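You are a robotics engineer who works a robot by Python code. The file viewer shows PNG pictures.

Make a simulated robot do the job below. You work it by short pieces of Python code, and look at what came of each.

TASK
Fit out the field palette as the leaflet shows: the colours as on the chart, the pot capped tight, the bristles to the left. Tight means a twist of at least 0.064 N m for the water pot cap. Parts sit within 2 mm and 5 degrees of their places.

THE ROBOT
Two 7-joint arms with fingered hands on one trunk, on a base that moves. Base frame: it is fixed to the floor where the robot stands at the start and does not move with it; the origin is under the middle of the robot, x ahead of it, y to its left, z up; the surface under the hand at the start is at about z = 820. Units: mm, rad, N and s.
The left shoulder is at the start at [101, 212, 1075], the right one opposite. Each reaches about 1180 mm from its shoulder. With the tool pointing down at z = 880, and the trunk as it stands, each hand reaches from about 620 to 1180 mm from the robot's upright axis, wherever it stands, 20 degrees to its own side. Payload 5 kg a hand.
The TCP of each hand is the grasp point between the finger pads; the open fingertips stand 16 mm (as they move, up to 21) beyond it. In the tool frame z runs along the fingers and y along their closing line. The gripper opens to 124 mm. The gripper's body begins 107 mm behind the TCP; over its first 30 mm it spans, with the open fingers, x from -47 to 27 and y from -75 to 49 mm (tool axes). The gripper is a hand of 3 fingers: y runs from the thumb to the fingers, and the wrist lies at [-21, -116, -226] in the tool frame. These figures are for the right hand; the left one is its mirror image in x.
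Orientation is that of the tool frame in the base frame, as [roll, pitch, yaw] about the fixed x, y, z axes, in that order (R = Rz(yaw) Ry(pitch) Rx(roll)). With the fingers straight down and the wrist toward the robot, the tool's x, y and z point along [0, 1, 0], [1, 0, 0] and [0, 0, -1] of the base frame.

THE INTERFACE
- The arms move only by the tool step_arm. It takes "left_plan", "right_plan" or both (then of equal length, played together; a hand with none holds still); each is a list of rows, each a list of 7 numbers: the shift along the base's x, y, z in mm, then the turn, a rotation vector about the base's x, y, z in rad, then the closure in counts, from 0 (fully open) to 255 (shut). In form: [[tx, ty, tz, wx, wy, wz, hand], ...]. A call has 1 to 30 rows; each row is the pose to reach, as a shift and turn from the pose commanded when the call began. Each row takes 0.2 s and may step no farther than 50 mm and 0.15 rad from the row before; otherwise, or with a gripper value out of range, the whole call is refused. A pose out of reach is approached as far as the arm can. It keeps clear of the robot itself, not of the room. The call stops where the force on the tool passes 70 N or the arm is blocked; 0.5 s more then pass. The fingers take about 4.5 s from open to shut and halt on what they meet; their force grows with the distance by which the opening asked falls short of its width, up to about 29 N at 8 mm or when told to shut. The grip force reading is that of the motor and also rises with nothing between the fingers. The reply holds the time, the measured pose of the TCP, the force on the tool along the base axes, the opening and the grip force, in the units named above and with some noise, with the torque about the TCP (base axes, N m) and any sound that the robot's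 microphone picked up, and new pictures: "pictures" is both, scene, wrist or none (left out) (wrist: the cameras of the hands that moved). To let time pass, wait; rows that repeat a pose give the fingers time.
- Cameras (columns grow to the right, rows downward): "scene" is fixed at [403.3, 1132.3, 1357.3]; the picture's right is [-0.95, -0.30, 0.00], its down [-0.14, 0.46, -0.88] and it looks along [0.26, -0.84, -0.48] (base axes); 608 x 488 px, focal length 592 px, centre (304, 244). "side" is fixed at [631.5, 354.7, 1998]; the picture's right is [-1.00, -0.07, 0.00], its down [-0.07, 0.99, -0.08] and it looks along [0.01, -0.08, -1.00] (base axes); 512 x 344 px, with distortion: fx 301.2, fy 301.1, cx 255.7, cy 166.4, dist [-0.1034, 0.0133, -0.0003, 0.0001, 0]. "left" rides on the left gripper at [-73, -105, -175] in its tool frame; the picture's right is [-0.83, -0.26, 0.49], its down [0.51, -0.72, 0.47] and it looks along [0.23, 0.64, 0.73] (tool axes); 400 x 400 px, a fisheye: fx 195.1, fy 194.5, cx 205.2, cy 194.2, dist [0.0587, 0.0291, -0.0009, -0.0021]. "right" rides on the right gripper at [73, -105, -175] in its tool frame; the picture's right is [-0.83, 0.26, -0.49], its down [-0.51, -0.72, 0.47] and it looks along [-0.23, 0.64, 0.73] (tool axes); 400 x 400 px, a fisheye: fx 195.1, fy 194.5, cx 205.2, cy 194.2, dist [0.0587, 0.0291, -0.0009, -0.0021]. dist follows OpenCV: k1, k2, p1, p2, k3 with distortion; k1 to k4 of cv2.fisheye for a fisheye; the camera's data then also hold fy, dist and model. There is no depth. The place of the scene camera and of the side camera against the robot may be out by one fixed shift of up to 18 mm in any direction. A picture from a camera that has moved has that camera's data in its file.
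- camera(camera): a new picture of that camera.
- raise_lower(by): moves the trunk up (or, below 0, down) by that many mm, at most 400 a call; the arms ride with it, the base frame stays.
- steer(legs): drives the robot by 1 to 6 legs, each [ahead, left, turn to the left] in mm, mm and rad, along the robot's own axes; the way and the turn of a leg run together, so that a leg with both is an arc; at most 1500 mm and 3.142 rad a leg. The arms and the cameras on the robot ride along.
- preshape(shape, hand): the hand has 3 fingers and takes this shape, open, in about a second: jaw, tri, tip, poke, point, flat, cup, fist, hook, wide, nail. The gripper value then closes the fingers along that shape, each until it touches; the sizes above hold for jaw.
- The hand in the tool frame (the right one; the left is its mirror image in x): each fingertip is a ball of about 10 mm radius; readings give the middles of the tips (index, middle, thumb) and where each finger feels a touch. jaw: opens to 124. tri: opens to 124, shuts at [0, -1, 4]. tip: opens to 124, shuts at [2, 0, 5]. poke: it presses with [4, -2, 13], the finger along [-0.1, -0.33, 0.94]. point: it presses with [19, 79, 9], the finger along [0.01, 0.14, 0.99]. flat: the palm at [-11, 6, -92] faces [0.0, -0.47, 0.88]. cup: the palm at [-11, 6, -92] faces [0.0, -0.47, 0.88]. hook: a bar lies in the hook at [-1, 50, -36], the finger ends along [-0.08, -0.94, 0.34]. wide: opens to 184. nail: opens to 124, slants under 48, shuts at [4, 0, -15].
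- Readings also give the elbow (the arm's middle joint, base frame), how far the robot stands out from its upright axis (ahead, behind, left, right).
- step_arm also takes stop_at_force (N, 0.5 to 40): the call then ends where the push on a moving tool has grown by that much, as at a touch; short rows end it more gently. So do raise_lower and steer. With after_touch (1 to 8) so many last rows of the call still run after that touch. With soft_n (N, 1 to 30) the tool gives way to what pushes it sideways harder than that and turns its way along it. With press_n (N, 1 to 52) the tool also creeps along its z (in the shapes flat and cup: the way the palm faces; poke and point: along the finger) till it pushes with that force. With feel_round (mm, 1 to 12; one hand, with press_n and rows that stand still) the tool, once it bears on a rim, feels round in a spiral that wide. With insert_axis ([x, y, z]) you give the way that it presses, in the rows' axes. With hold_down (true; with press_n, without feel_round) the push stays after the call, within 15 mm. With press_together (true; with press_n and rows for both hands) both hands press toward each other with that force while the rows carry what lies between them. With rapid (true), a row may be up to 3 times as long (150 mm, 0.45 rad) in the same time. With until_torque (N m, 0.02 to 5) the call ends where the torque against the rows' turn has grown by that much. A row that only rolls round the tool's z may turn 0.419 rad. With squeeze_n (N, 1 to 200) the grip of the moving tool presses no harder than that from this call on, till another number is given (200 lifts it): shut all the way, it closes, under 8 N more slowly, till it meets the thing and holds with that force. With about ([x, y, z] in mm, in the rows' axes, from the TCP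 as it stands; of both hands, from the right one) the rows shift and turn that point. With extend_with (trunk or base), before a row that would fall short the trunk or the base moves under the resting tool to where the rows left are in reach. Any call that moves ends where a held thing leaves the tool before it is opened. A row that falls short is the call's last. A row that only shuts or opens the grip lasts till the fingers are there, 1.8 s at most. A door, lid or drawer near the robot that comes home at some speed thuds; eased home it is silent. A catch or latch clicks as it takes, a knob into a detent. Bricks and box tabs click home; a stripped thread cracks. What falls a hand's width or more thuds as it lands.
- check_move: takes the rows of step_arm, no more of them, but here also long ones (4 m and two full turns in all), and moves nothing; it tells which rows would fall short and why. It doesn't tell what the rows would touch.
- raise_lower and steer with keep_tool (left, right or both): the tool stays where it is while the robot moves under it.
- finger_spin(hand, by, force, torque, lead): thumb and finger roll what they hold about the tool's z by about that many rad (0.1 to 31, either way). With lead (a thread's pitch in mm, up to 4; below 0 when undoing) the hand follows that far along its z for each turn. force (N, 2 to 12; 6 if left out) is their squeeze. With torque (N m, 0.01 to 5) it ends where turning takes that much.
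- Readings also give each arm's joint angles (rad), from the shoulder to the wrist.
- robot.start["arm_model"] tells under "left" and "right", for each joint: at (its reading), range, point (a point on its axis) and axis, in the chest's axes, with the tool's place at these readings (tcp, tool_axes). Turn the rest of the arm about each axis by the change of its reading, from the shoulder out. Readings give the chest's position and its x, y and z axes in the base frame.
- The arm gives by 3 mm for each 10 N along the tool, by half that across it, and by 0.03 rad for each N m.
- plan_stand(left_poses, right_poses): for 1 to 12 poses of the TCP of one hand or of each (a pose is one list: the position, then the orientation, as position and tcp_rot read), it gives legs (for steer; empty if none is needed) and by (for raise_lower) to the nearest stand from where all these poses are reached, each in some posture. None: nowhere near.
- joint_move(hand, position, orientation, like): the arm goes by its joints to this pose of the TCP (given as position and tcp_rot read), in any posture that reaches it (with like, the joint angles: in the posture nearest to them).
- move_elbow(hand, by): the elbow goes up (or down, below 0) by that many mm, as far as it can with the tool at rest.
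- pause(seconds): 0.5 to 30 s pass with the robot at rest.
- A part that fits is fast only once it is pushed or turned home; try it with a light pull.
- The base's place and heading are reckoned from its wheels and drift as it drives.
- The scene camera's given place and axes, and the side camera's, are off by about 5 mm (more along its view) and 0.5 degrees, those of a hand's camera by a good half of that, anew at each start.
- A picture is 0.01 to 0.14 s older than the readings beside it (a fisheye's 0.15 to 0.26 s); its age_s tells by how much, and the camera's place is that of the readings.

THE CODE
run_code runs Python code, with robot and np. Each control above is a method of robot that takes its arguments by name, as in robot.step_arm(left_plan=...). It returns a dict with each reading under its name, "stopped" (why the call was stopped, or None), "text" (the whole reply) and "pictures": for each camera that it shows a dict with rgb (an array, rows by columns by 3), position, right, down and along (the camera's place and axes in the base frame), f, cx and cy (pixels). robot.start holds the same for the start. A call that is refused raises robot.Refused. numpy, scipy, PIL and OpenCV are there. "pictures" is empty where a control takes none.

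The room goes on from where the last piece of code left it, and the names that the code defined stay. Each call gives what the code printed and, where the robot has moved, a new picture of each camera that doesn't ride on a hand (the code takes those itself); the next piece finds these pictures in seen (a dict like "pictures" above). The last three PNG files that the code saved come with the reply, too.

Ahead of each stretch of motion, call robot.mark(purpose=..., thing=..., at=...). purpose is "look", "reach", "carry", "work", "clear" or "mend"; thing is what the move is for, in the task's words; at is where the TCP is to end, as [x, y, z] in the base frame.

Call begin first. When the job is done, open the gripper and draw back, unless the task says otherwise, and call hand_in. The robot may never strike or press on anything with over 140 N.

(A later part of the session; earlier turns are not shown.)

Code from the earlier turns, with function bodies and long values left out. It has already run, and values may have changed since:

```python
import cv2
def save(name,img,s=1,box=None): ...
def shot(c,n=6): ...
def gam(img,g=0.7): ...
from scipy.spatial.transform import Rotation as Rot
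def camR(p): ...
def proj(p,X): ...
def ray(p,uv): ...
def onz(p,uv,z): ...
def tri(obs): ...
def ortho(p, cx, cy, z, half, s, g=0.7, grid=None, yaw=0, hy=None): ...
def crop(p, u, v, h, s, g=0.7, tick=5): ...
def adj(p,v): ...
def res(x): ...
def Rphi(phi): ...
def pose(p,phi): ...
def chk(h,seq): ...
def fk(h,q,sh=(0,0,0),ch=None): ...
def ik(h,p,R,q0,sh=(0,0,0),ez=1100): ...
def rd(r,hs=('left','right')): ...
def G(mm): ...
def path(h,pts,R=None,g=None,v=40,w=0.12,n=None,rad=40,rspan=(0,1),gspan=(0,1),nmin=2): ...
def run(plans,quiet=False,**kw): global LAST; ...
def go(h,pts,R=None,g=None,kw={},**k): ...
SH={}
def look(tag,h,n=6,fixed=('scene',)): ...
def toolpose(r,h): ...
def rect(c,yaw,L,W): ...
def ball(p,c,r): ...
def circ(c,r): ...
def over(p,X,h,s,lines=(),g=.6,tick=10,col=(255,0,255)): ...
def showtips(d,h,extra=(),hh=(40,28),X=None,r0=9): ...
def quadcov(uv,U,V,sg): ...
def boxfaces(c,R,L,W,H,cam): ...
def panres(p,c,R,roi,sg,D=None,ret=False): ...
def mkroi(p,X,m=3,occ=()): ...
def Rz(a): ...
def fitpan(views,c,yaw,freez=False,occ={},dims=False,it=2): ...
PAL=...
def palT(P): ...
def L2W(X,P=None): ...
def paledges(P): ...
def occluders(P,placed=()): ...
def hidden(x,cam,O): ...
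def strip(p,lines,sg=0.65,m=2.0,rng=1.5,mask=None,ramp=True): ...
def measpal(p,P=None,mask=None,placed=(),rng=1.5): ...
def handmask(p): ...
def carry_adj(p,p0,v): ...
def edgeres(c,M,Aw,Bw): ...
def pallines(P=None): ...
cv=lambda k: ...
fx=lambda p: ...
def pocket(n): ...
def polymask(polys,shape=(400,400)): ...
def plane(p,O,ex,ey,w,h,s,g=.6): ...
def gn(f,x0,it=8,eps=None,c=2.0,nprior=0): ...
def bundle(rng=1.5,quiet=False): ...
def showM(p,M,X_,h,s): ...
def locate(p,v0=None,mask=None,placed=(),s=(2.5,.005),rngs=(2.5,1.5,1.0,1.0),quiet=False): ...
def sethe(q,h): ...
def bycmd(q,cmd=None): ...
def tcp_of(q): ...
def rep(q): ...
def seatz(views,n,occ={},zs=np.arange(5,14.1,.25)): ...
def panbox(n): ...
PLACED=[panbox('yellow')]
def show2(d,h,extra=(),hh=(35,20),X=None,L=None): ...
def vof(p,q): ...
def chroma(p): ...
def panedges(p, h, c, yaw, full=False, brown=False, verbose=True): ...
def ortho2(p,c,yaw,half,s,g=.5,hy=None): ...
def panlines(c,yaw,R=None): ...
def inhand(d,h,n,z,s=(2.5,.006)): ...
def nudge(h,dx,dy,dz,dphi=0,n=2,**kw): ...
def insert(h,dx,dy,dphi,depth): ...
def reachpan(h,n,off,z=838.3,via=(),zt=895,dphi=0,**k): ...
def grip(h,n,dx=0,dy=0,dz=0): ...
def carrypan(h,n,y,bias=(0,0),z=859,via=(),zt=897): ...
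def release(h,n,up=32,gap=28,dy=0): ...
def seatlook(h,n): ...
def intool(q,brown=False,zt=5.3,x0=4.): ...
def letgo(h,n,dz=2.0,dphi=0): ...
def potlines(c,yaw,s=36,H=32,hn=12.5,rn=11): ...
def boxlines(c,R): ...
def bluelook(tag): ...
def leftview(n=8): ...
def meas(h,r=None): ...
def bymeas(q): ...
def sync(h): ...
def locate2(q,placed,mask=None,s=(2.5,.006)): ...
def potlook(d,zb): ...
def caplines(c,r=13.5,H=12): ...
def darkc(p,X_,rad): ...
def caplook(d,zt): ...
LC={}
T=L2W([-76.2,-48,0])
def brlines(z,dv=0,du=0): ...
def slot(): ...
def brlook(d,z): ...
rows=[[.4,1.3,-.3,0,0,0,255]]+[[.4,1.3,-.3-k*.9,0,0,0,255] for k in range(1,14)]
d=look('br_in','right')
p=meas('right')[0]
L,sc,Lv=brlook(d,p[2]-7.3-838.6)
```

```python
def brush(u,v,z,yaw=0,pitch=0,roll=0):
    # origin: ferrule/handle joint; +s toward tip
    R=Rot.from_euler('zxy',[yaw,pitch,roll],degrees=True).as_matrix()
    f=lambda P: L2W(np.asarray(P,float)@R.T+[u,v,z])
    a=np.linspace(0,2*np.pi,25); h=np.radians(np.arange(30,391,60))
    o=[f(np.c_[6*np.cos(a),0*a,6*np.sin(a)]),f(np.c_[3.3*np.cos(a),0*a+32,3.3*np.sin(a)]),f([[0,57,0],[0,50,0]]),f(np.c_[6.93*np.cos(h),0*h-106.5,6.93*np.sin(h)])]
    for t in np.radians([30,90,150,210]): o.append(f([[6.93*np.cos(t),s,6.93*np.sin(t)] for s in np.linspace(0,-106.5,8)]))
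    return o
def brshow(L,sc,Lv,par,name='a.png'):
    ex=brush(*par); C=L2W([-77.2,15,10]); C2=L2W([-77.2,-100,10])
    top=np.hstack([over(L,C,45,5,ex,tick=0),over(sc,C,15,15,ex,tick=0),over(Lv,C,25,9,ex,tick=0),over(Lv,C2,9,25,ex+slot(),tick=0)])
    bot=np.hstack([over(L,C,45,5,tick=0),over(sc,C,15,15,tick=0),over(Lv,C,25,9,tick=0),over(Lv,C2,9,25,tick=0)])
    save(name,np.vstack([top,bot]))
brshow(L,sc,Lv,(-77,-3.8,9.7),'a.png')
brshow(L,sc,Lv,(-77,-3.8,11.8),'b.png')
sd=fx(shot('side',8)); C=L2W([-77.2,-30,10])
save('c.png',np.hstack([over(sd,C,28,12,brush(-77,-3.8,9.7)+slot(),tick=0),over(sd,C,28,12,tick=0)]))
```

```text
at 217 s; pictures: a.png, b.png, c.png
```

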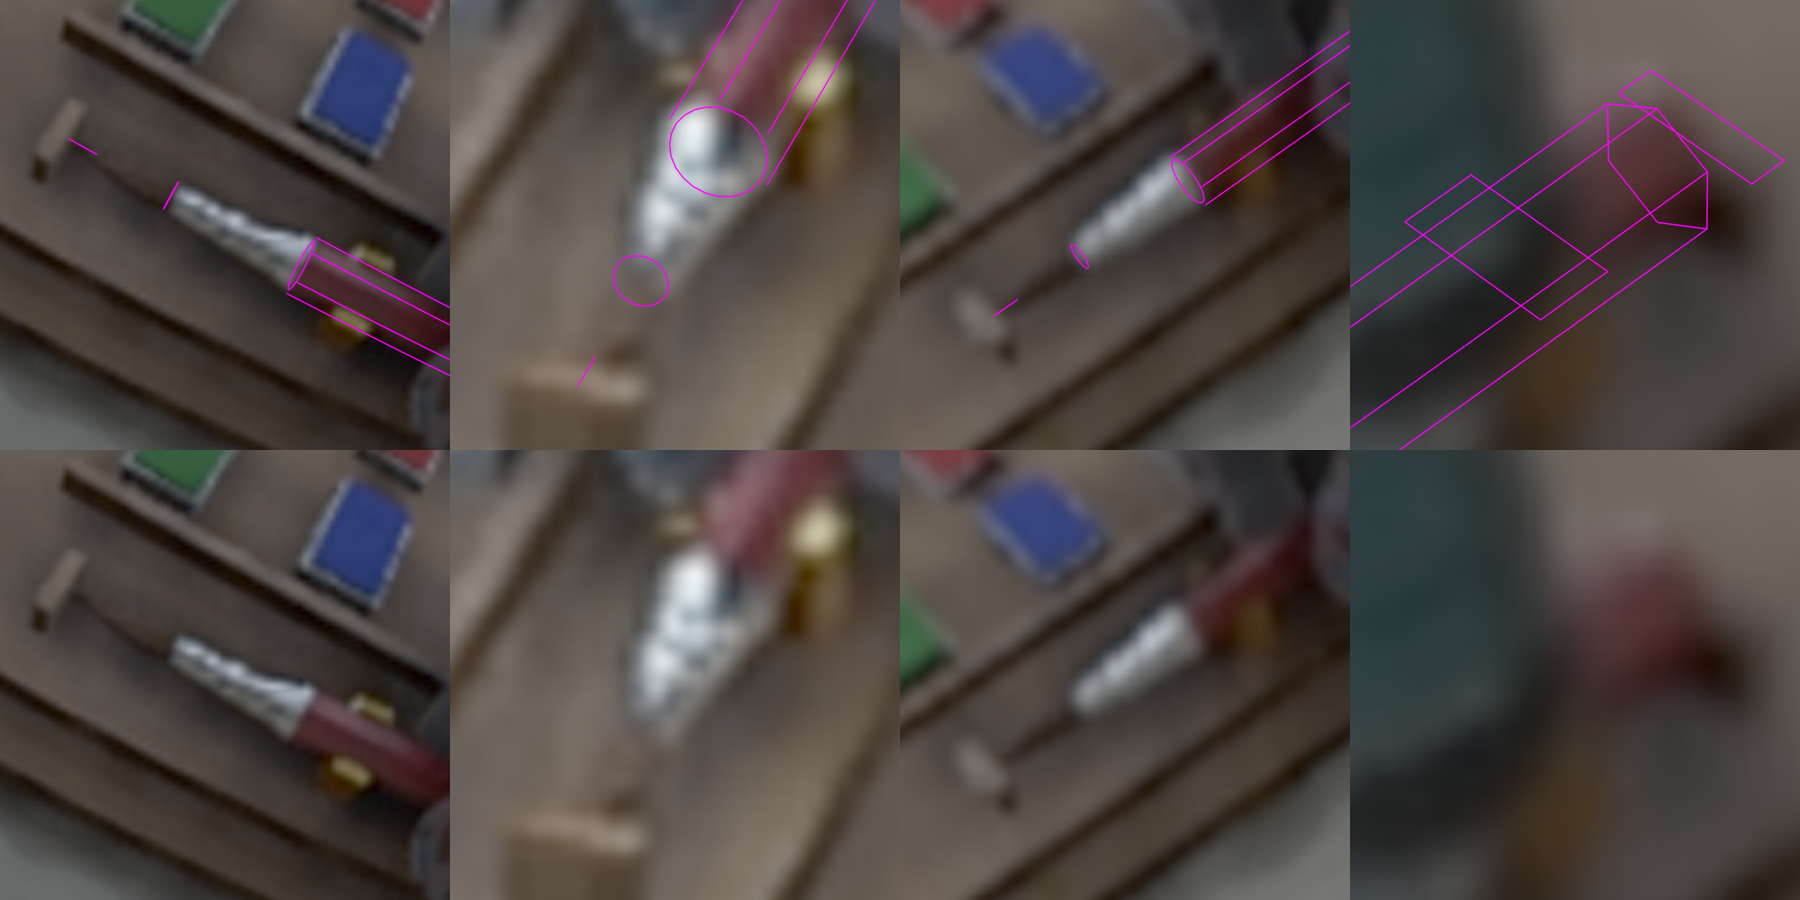

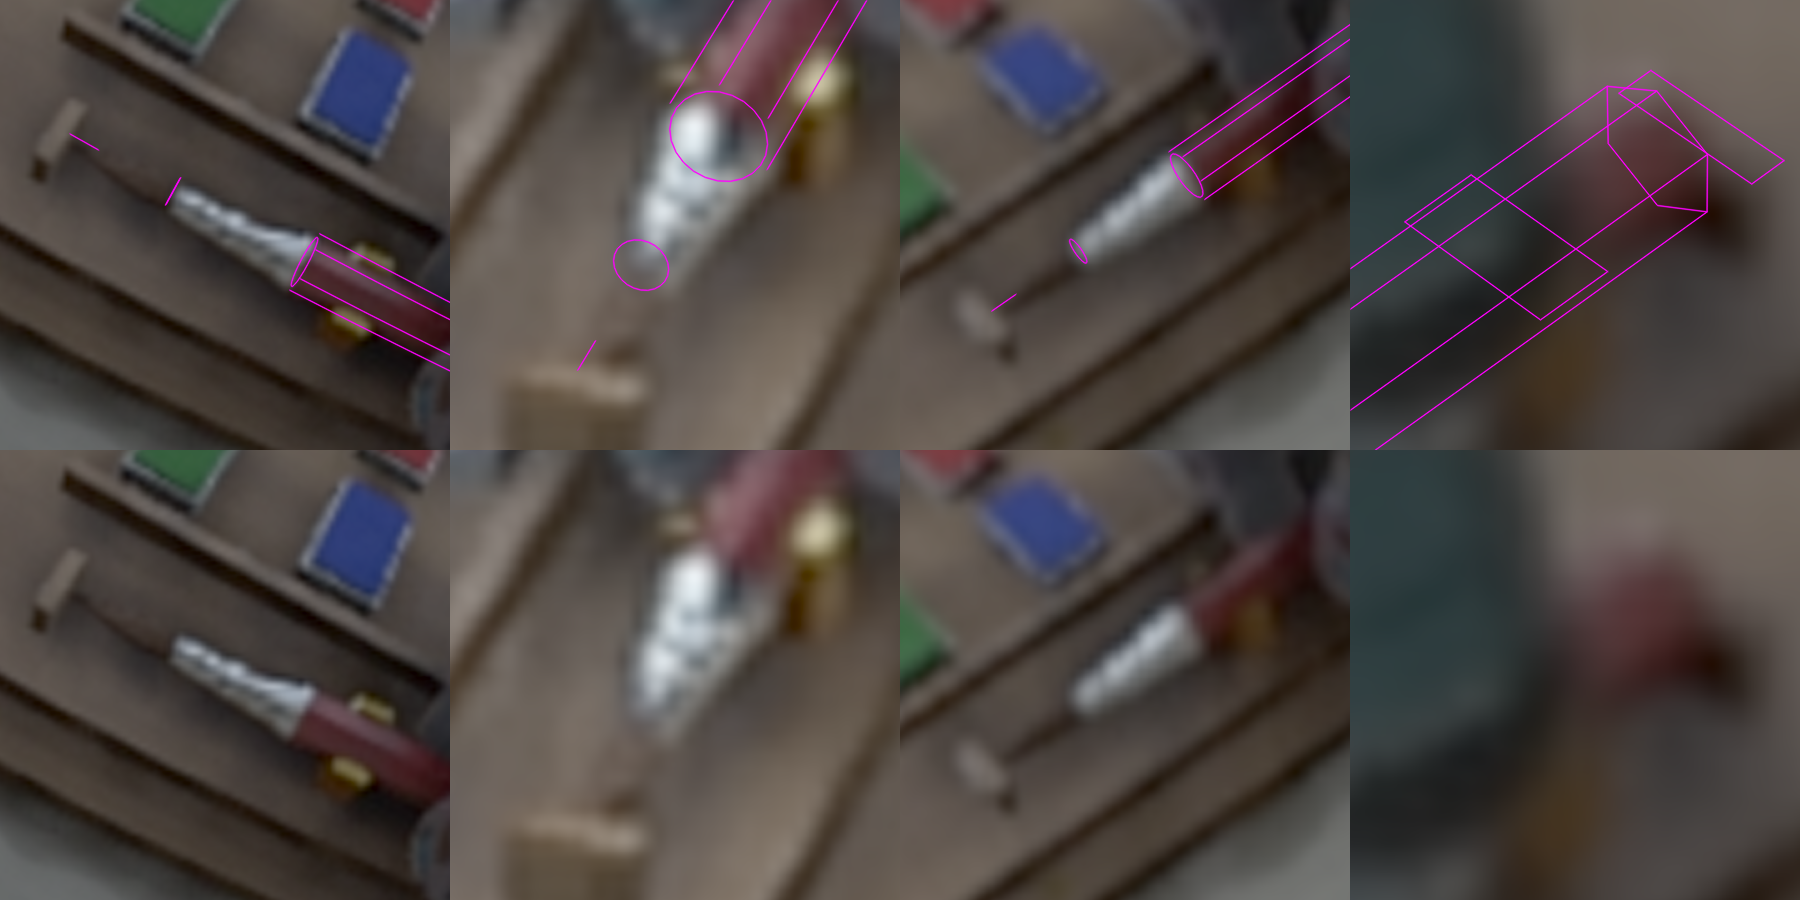

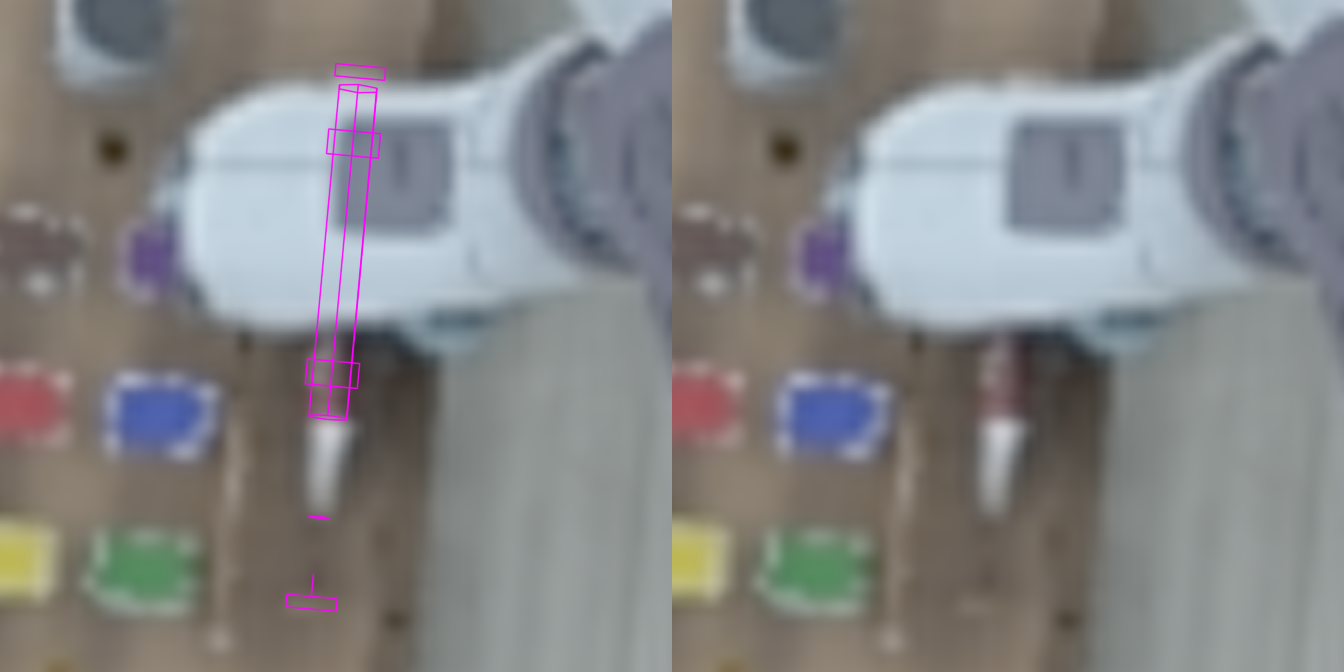

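```python
robot.mark(purpose='work',thing='brush',at=[643,193.8,856])
rows=[[0,-1.0,0,0,0,0,255]]+[[0,-1.0,-k*.6,0,0,0,255] for k in range(1,9)]
r=run({'right':rows+[rows[-1]]*2},stop_at_force=14)
d=look('br_press','right'); p=meas('right')[0]; print(p)
L,sc,Lv=brlook(d,9.7)
brshow(L,sc,Lv,(-77,-4.8,9.7),'b.png')
```

```text
cmd [643.1 193.9 853.5] fk [644.   193.52 855.76] chest [184.3, 0.0, 1090.5] elbow [672.3, -236.8, 1130.7]
t 219.7 stopped: None
right [642.3, 194.4, 855.4] [3.141, 0.002, 1.519] F [1.7, -0.2, 3.0] T [-0.04, -0.04, 0.01] gap 6.8 gf 12.3 tips [[8.2, 10.7, 4.9], [-15.4, 12.9, 4.9], [0.2, -14.9, 3.9]] q [2.328, 0.126, -1.655, 2.133, 1.059, -1.752, 2.03]
   left_mean force : [-0.17, -0.47, 0.38]
   right_mean force : [1.67, -0.04, 3.84]
   right_touch : [[8.1, 3.8, 6.2], [-16.1, 11.5, 6.4], [-0.1, -6.6, 5.9]]
   right joints allow a turn about the tool's z of : [1.047, -4.712]
[643.15 193.96 855.58]
locate 21 142 [-0.76 -3.19 -0.81  0.08  0.01  0.5 ]
tcp by camera [643.02 191.89 854.66] tilt [ 0.02 -0.04] phi -2.47
at 220 s; pictures: scene, side, a.png, b.png
```

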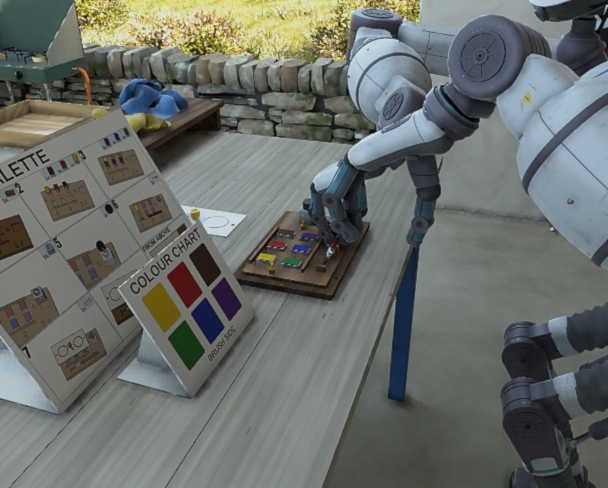

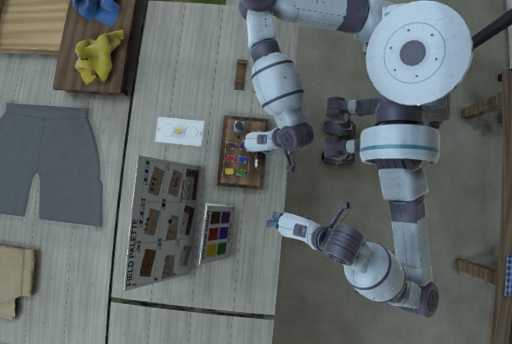

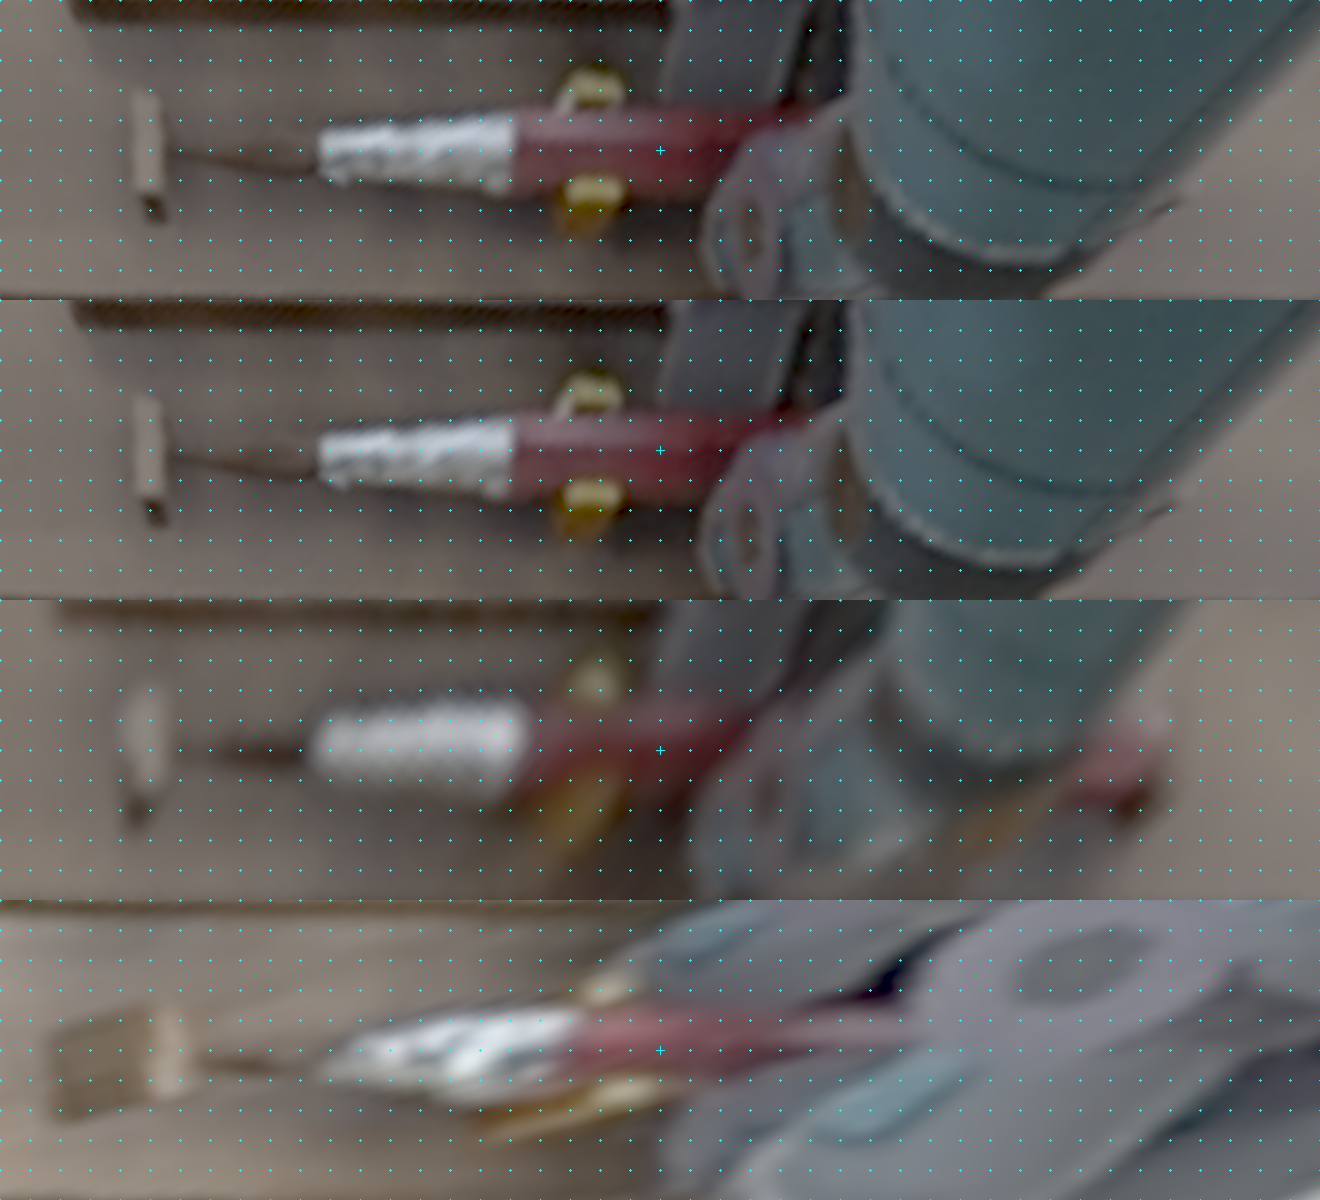

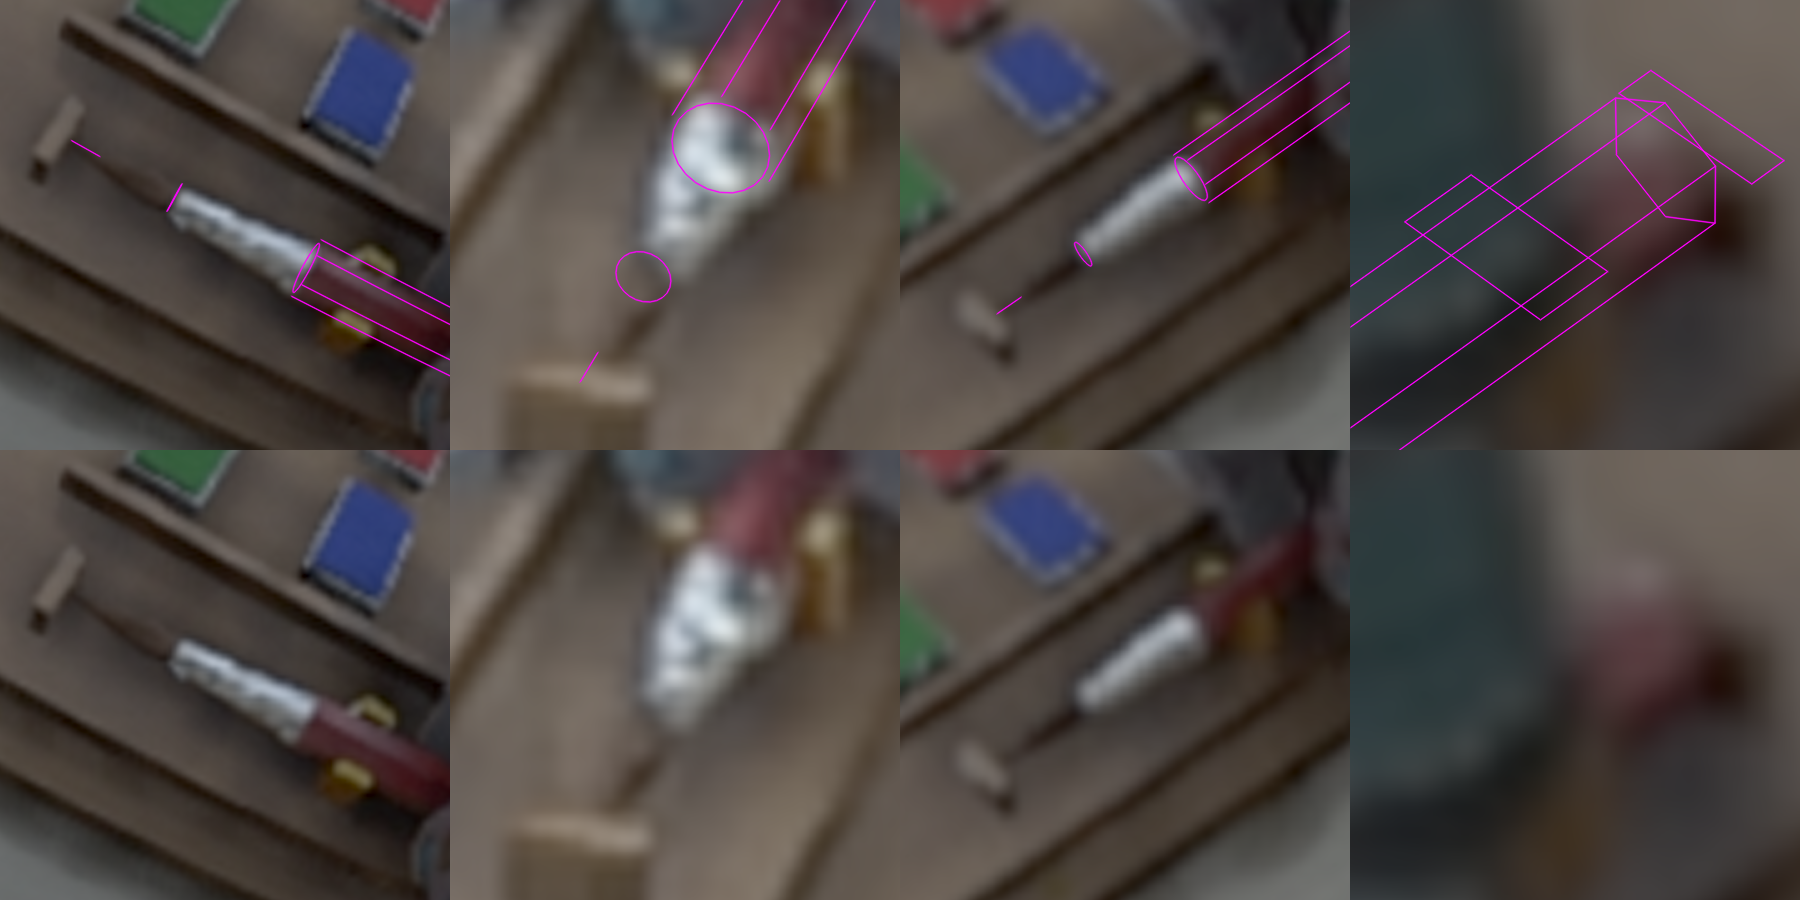

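```python
rows=[[0,0,k*.7,0,0,0,255] for k in range(1,6)]
r=run({'right':rows+[rows[-1]]*3})
d=look('br_pull','right'); p=meas('right')[0]; print(p)
L,sc,Lv=brlook(d,9.7)
brshow(L,sc,Lv,(-77,-4.8,9.7),'b.png')
```

```text
cmd [643.1 193.9 857. ] fk [644.23 193.81 858.94] chest [184.5, 0.1, 1090.5] elbow [675.2, -234.9, 1132.3]
t 221.3 stopped: None
right [642.9, 193.5, 857.2] [-3.141, 0.002, 1.519] F [-0.3, 0.6, -1.0] T [0.01, -0.02, 0.03] gap 6.8 gf 12.2 tips [[8.2, 10.7, 4.9], [-15.4, 12.9, 4.9], [0.2, -14.9, 3.9]] q [2.33, 0.127, -1.649, 2.133, 1.063, -1.754, 2.028]
   left_mean force : [0.33, -0.04, 0.05]
   right_mean force : [0.63, -0.19, -0.28]
   right_touch : [[7.6, 3.7, 6.0], [-15.7, 5.0, 6.6], [-0.2, -7.2, 5.8]]
   right joints allow a turn about the tool's z of : [1.047, -4.712]
[643.57 193.66 858.07]
locate 22 148 [-0.72 -3.05 -1.14  0.11  0.08  0.5 ]
tcp by camera [643.27 191.84 856.65] tilt [-0.12 -0.  ] phi -2.47
at 221 s; pictures: scene, side, a.png, b.png
```

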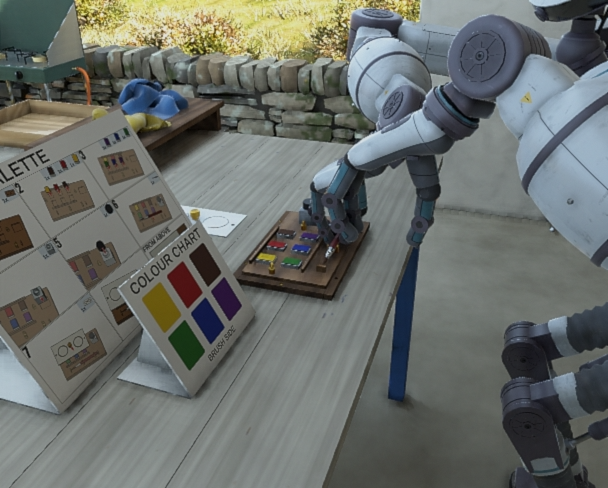

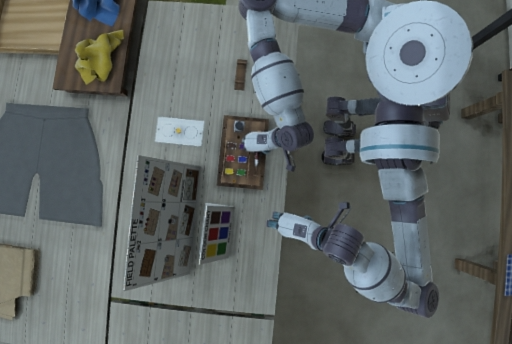

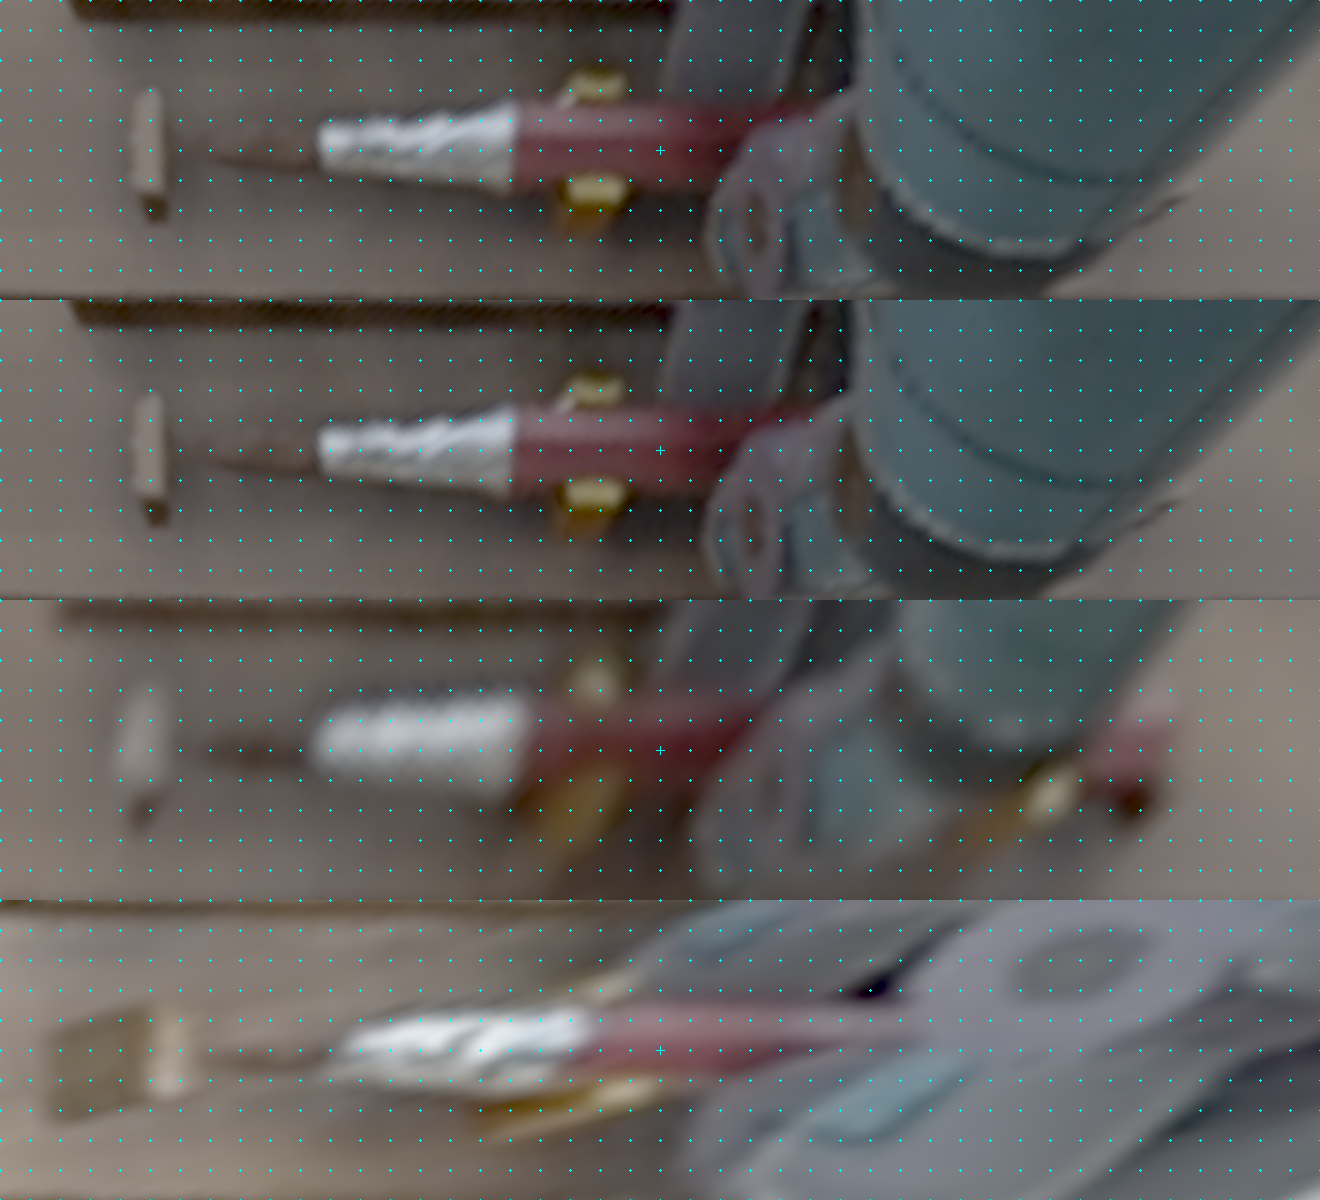

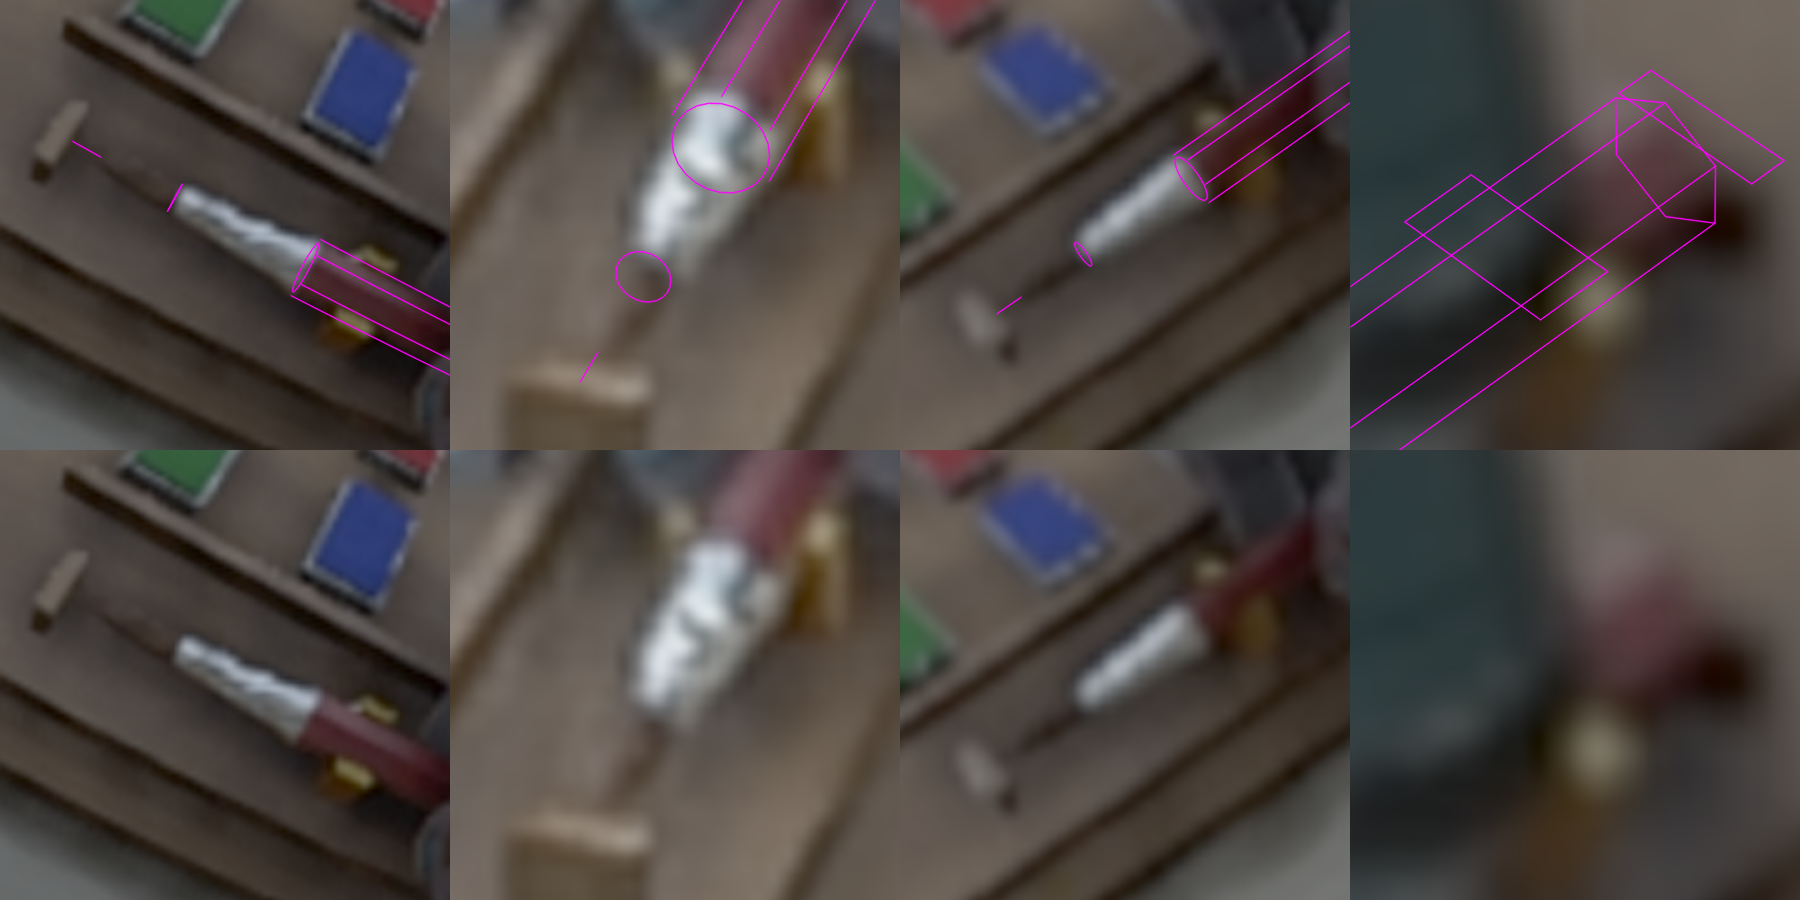

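```python
def sideview(p,v,half=16,s=14,g=.45):
    # picture resampled on the vertical plane across the clip at palette v
    uu,zz=np.meshgrid(-77.2+half-np.arange(2*half*s)/s,24-np.arange(30*s)/s)
    P=L2W(np.c_[uu.ravel(),0*uu.ravel()+v,zz.ravel()]); px=proj(p,P)
    im=cv2.remap(np.asarray(p['rgb'],np.float32),px[:,0].reshape(uu.shape).astype(np.float32),px[:,1].reshape(uu.shape).astype(np.float32),cv2.INTER_CUBIC)
    im=np.ascontiguousarray(gam(np.clip(im,0,255),g)).astype(np.uint8)
    for a in range(-15,16,5):
        for z in range(0,21,5): cv2.drawMarker(im,(int((half-a)*s),int((24-z)*s)),(0,255,255),cv2.MARKER_CROSS,9 if a==z==0 else 3)
    return im
LC['blue_re2']=locate2(SH['blue_re2']['left'],[]); LC['y_over']=locate2(SH['y_over']['left'],[])
row1=[sideview(LC['blue_re2'],-89),sideview(LC['y_over'],-89),sideview(LC['blue_over'],-89),sideview(LC['purple_over'],-20.7)]
row2=[sideview(cv('sc'),-13.5),sideview(cv('sc'),-87.7),sideview(fx(SH['br_press']['scene']),-13.5),sideview(fx(SH['br_down']['scene']),-13.5)]
save('a.png',np.vstack([np.hstack(row1),np.hstack(row2)]))
s_=shot('scene',12); im=gam(s_['rgb'][100:420,0:200],.6)
save('b.png',im,4)
print(Lv['rgb'].shape); save('c.png',gam(Lv['rgb'],.5),3)
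```

```text
locate 29 131 [ 1.24 -0.43  0.99  0.6   0.01 -0.14]
locate 41 212 [-0.56  1.32 -0.53  0.01 -0.1  -0.18]
(400, 400, 3)
at 221 s; pictures: a.png, b.png, c.png
```

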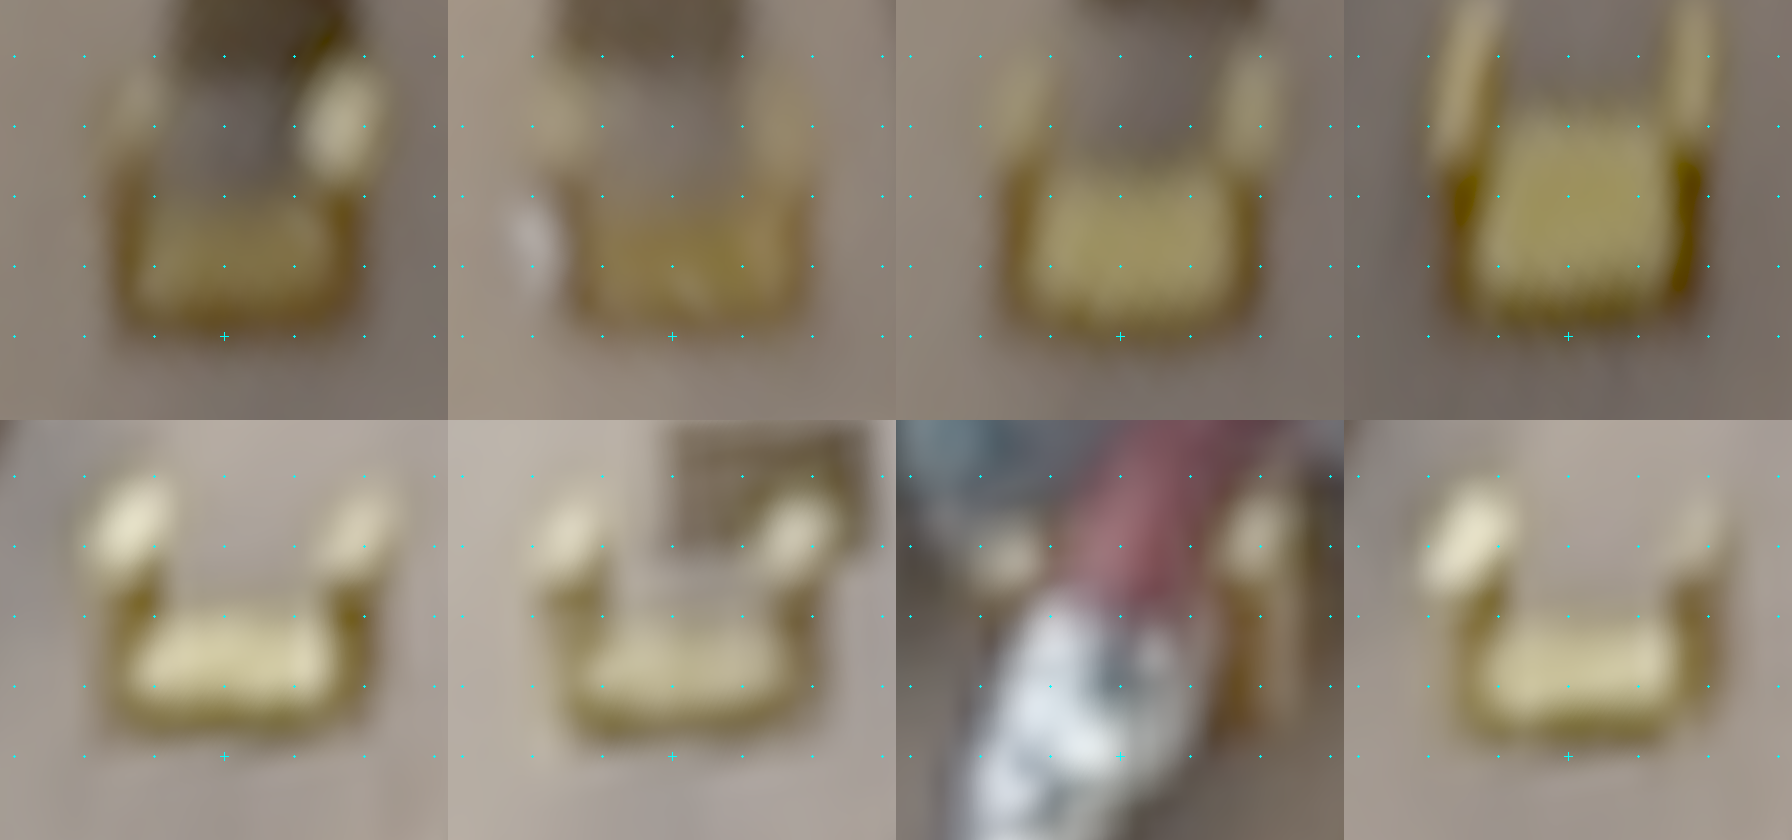

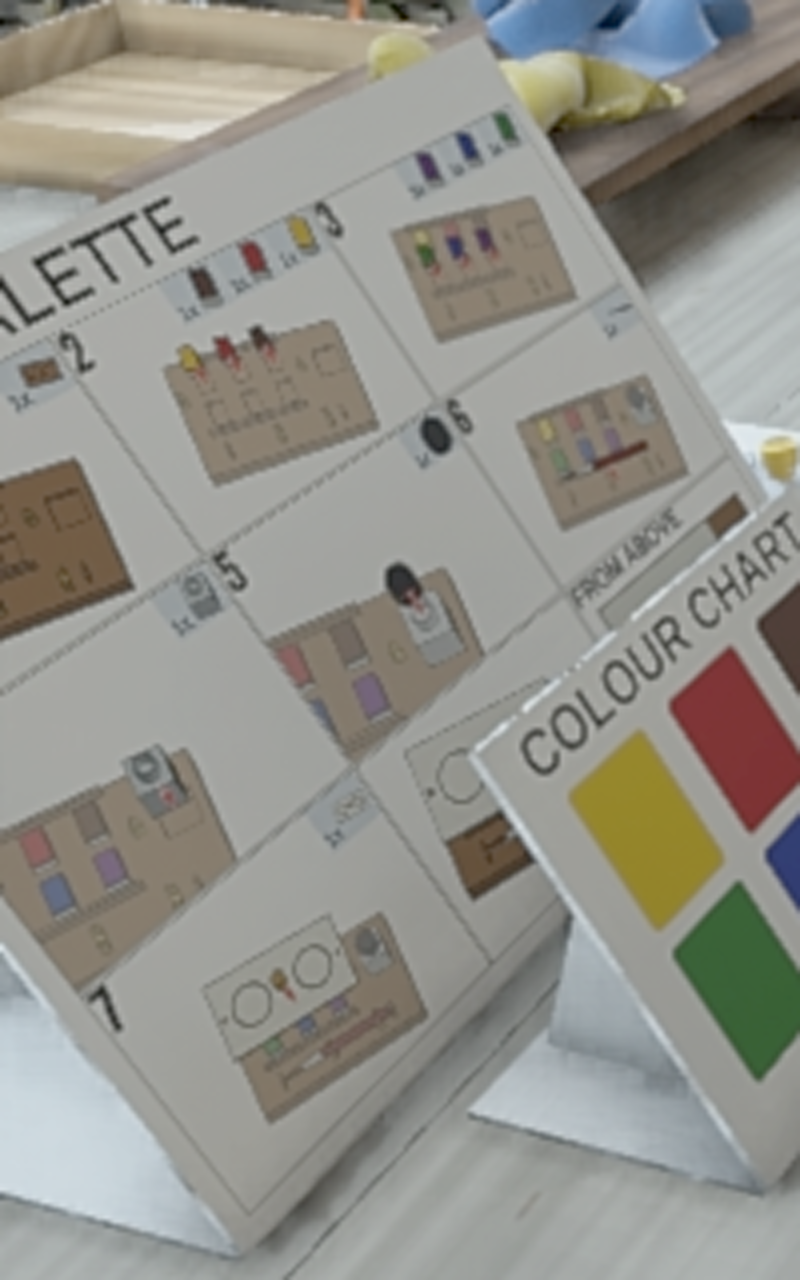

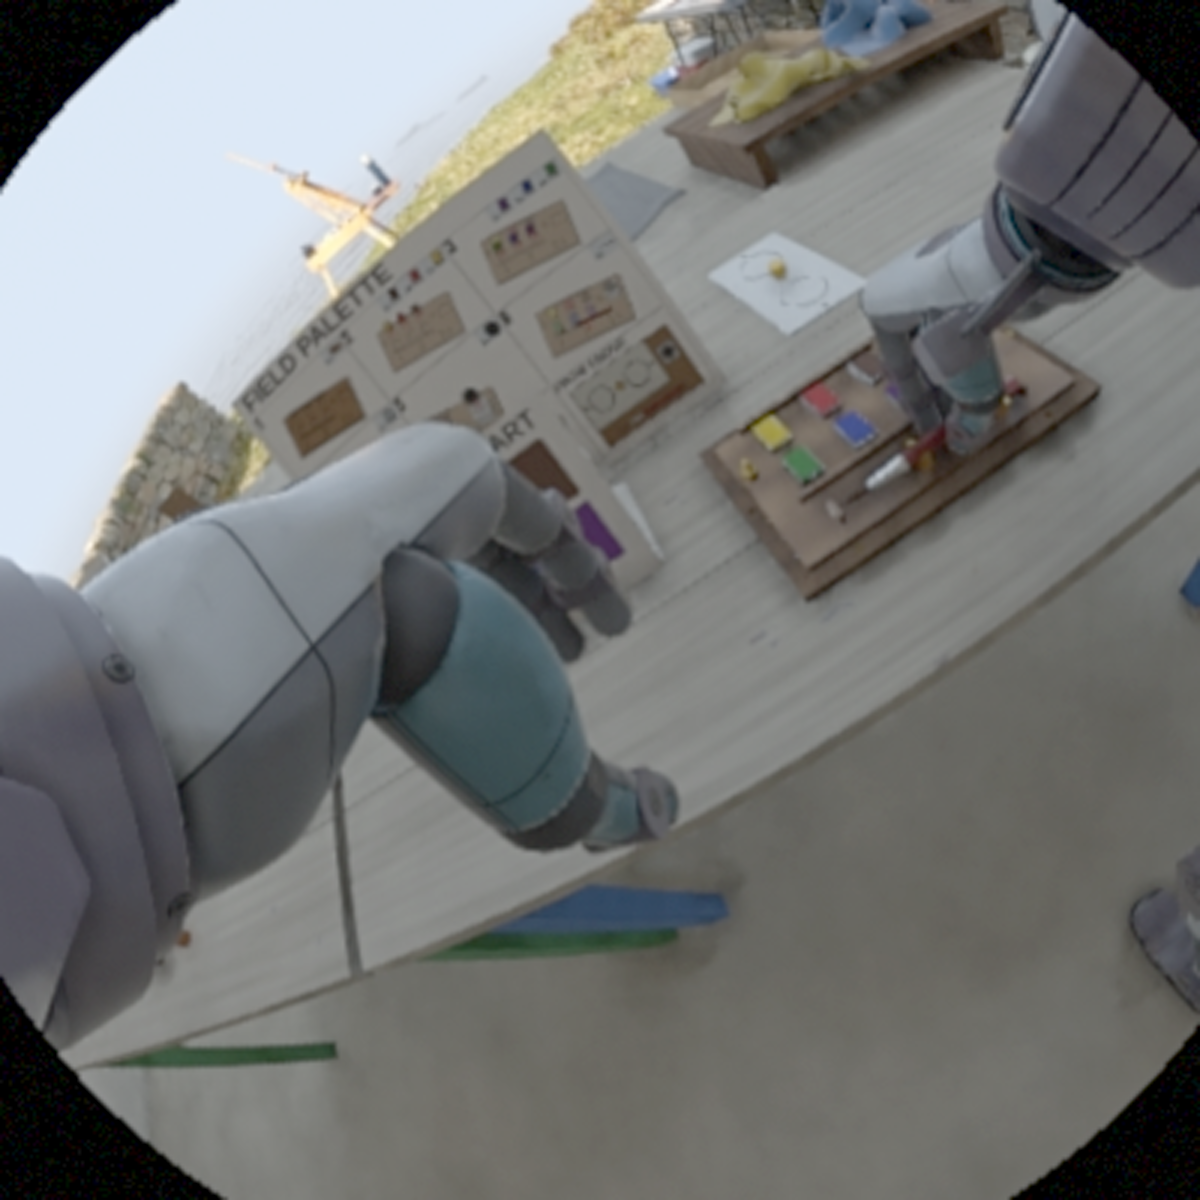

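```python
robot.mark(purpose='work',thing='brush',at=[643,193.8,858])
r=nudge('right',-.3,0,-2.2,n=2)
r=run({'right':[[0,0,0,0,0,0,G(17)]]})
r=nudge('right',0,0,4.2,n=2)
r=run({'right':[[0,0,0,0,0,0,255]]},squeeze_n=18)
d=look('br_grip2','right'); p=meas('right')[0]; print(p)
L,sc,Lv=brlook(d,9.0)
brshow(L,sc,Lv,(-77.5,-5,9.0),'b.png')
```

```text
cmd [642.8 193.9 854.8] fk [644.55 193.07 856.47] chest [184.5, -0.2, 1090.5] elbow [679.1, -235.6, 1129.9]
t 222.1 stopped: None
right [643.4, 193.5, 855.1] [3.141, 0.002, 1.519] F [3.0, -0.9, 3.0] T [0.02, -0.06, 0.04] gap 6.9 gf 12.0 tips [[8.2, 10.7, 4.9], [-16.2, 13.0, 5.1], [0.2, -14.9, 3.9]] q [2.327, 0.126, -1.653, 2.133, 1.058, -1.756, 2.032]
   right_touch : [[7.4, 3.4, 6.0], [-15.6, 10.1, 6.2], [-0.5, -7.0, 6.0]]
   right joints allow a turn about the tool's z of : [1.047, -4.712]
cmd [642.8 193.9 854.8] fk [644.06 192.55 857.28] chest [184.0, 0.0, 1090.5] elbow [679.1, -235.6, 1129.9]
t 224.3 stopped: None
right [642.2, 194.6, 856.3] [3.141, 0.002, 1.519] F [-1.8, -0.6, 1.7] T [-0.04, -0.02, -0.03] gap 16.0 gf 0.1 tips [[7.9, 15.9, 4.4], [-15.1, 15.2, 3.0], [0.2, -17.6, 3.6]] q [2.327, 0.127, -1.651, 2.133, 1.061, -1.758, 2.03]
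   left_mean force : [-0.07, -0.01, -0.09]
   right_mean force : [-0.84, -0.21, 1.06]
   right_touch : [None, [-15.3, 27.2, 7.4], None]
   right joints allow a turn about the tool's z of : [1.047, -4.712]
cmd [642.8 193.9 859. ] fk [642.81 193.5  861.08] chest [184.3, 0.0, 1090.5] elbow [675.8, -232.2, 1134.3]
t 225.3 stopped: None
right [642.3, 194.1, 858.6] [3.141, 0.002, 1.519] F [-0.6, -1.0, 0.4] T [-0.02, -0.03, -0.06] gap 16.0 gf 0.1 tips [[7.9, 15.9, 4.4], [-14.9, 18.8, 5.8], [0.2, -17.6, 3.6]] q [2.33, 0.126, -1.644, 2.135, 1.066, -1.761, 2.03]
   right_touch : [None, [-14.8, 27.5, 10.5], None]
   right joints allow a turn about the tool's z of : [1.047, -4.712]
cmd [642.8 193.9 859. ] fk [643.73 194.   860.96] chest [184.6, 0.0, 1090.5] elbow [675.0, -236.9, 1133.8]
t 226.6 stopped: None
right [642.7, 193.8, 859.9] [3.141, 0.001, 1.519] F [3.6, 0.1, 3.0] T [0.03, -0.04, 0.01] gap 2.5 gf 4.9 tips [[7.1, 9.9, 6.6], [-15.9, 11.1, 4.9], [0.1, -13.2, 2.8]] q [2.33, 0.126, -1.644, 2.133, 1.066, -1.759, 2.028]
   left_mean force : [0.25, -0.01, 0.11]
   right_mean force : [0.73, 0.21, 0.94]
   right_touch : [[7.9, 3.0, 9.2], [-15.6, 4.5, 9.0], [-0.2, -4.8, 7.8]]
   right joints allow a turn about the tool's z of : [1.047, -4.712]
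[643.21 193.9  860.43]
locate 22 150 [-1.29 -3.09 -0.89  0.1   0.04  0.46]
tcp by camera [642.4  191.95 859.33] tilt [-0.01  0.04] phi -2.5
at 227 s; pictures: scene, side, a.png, b.png
```

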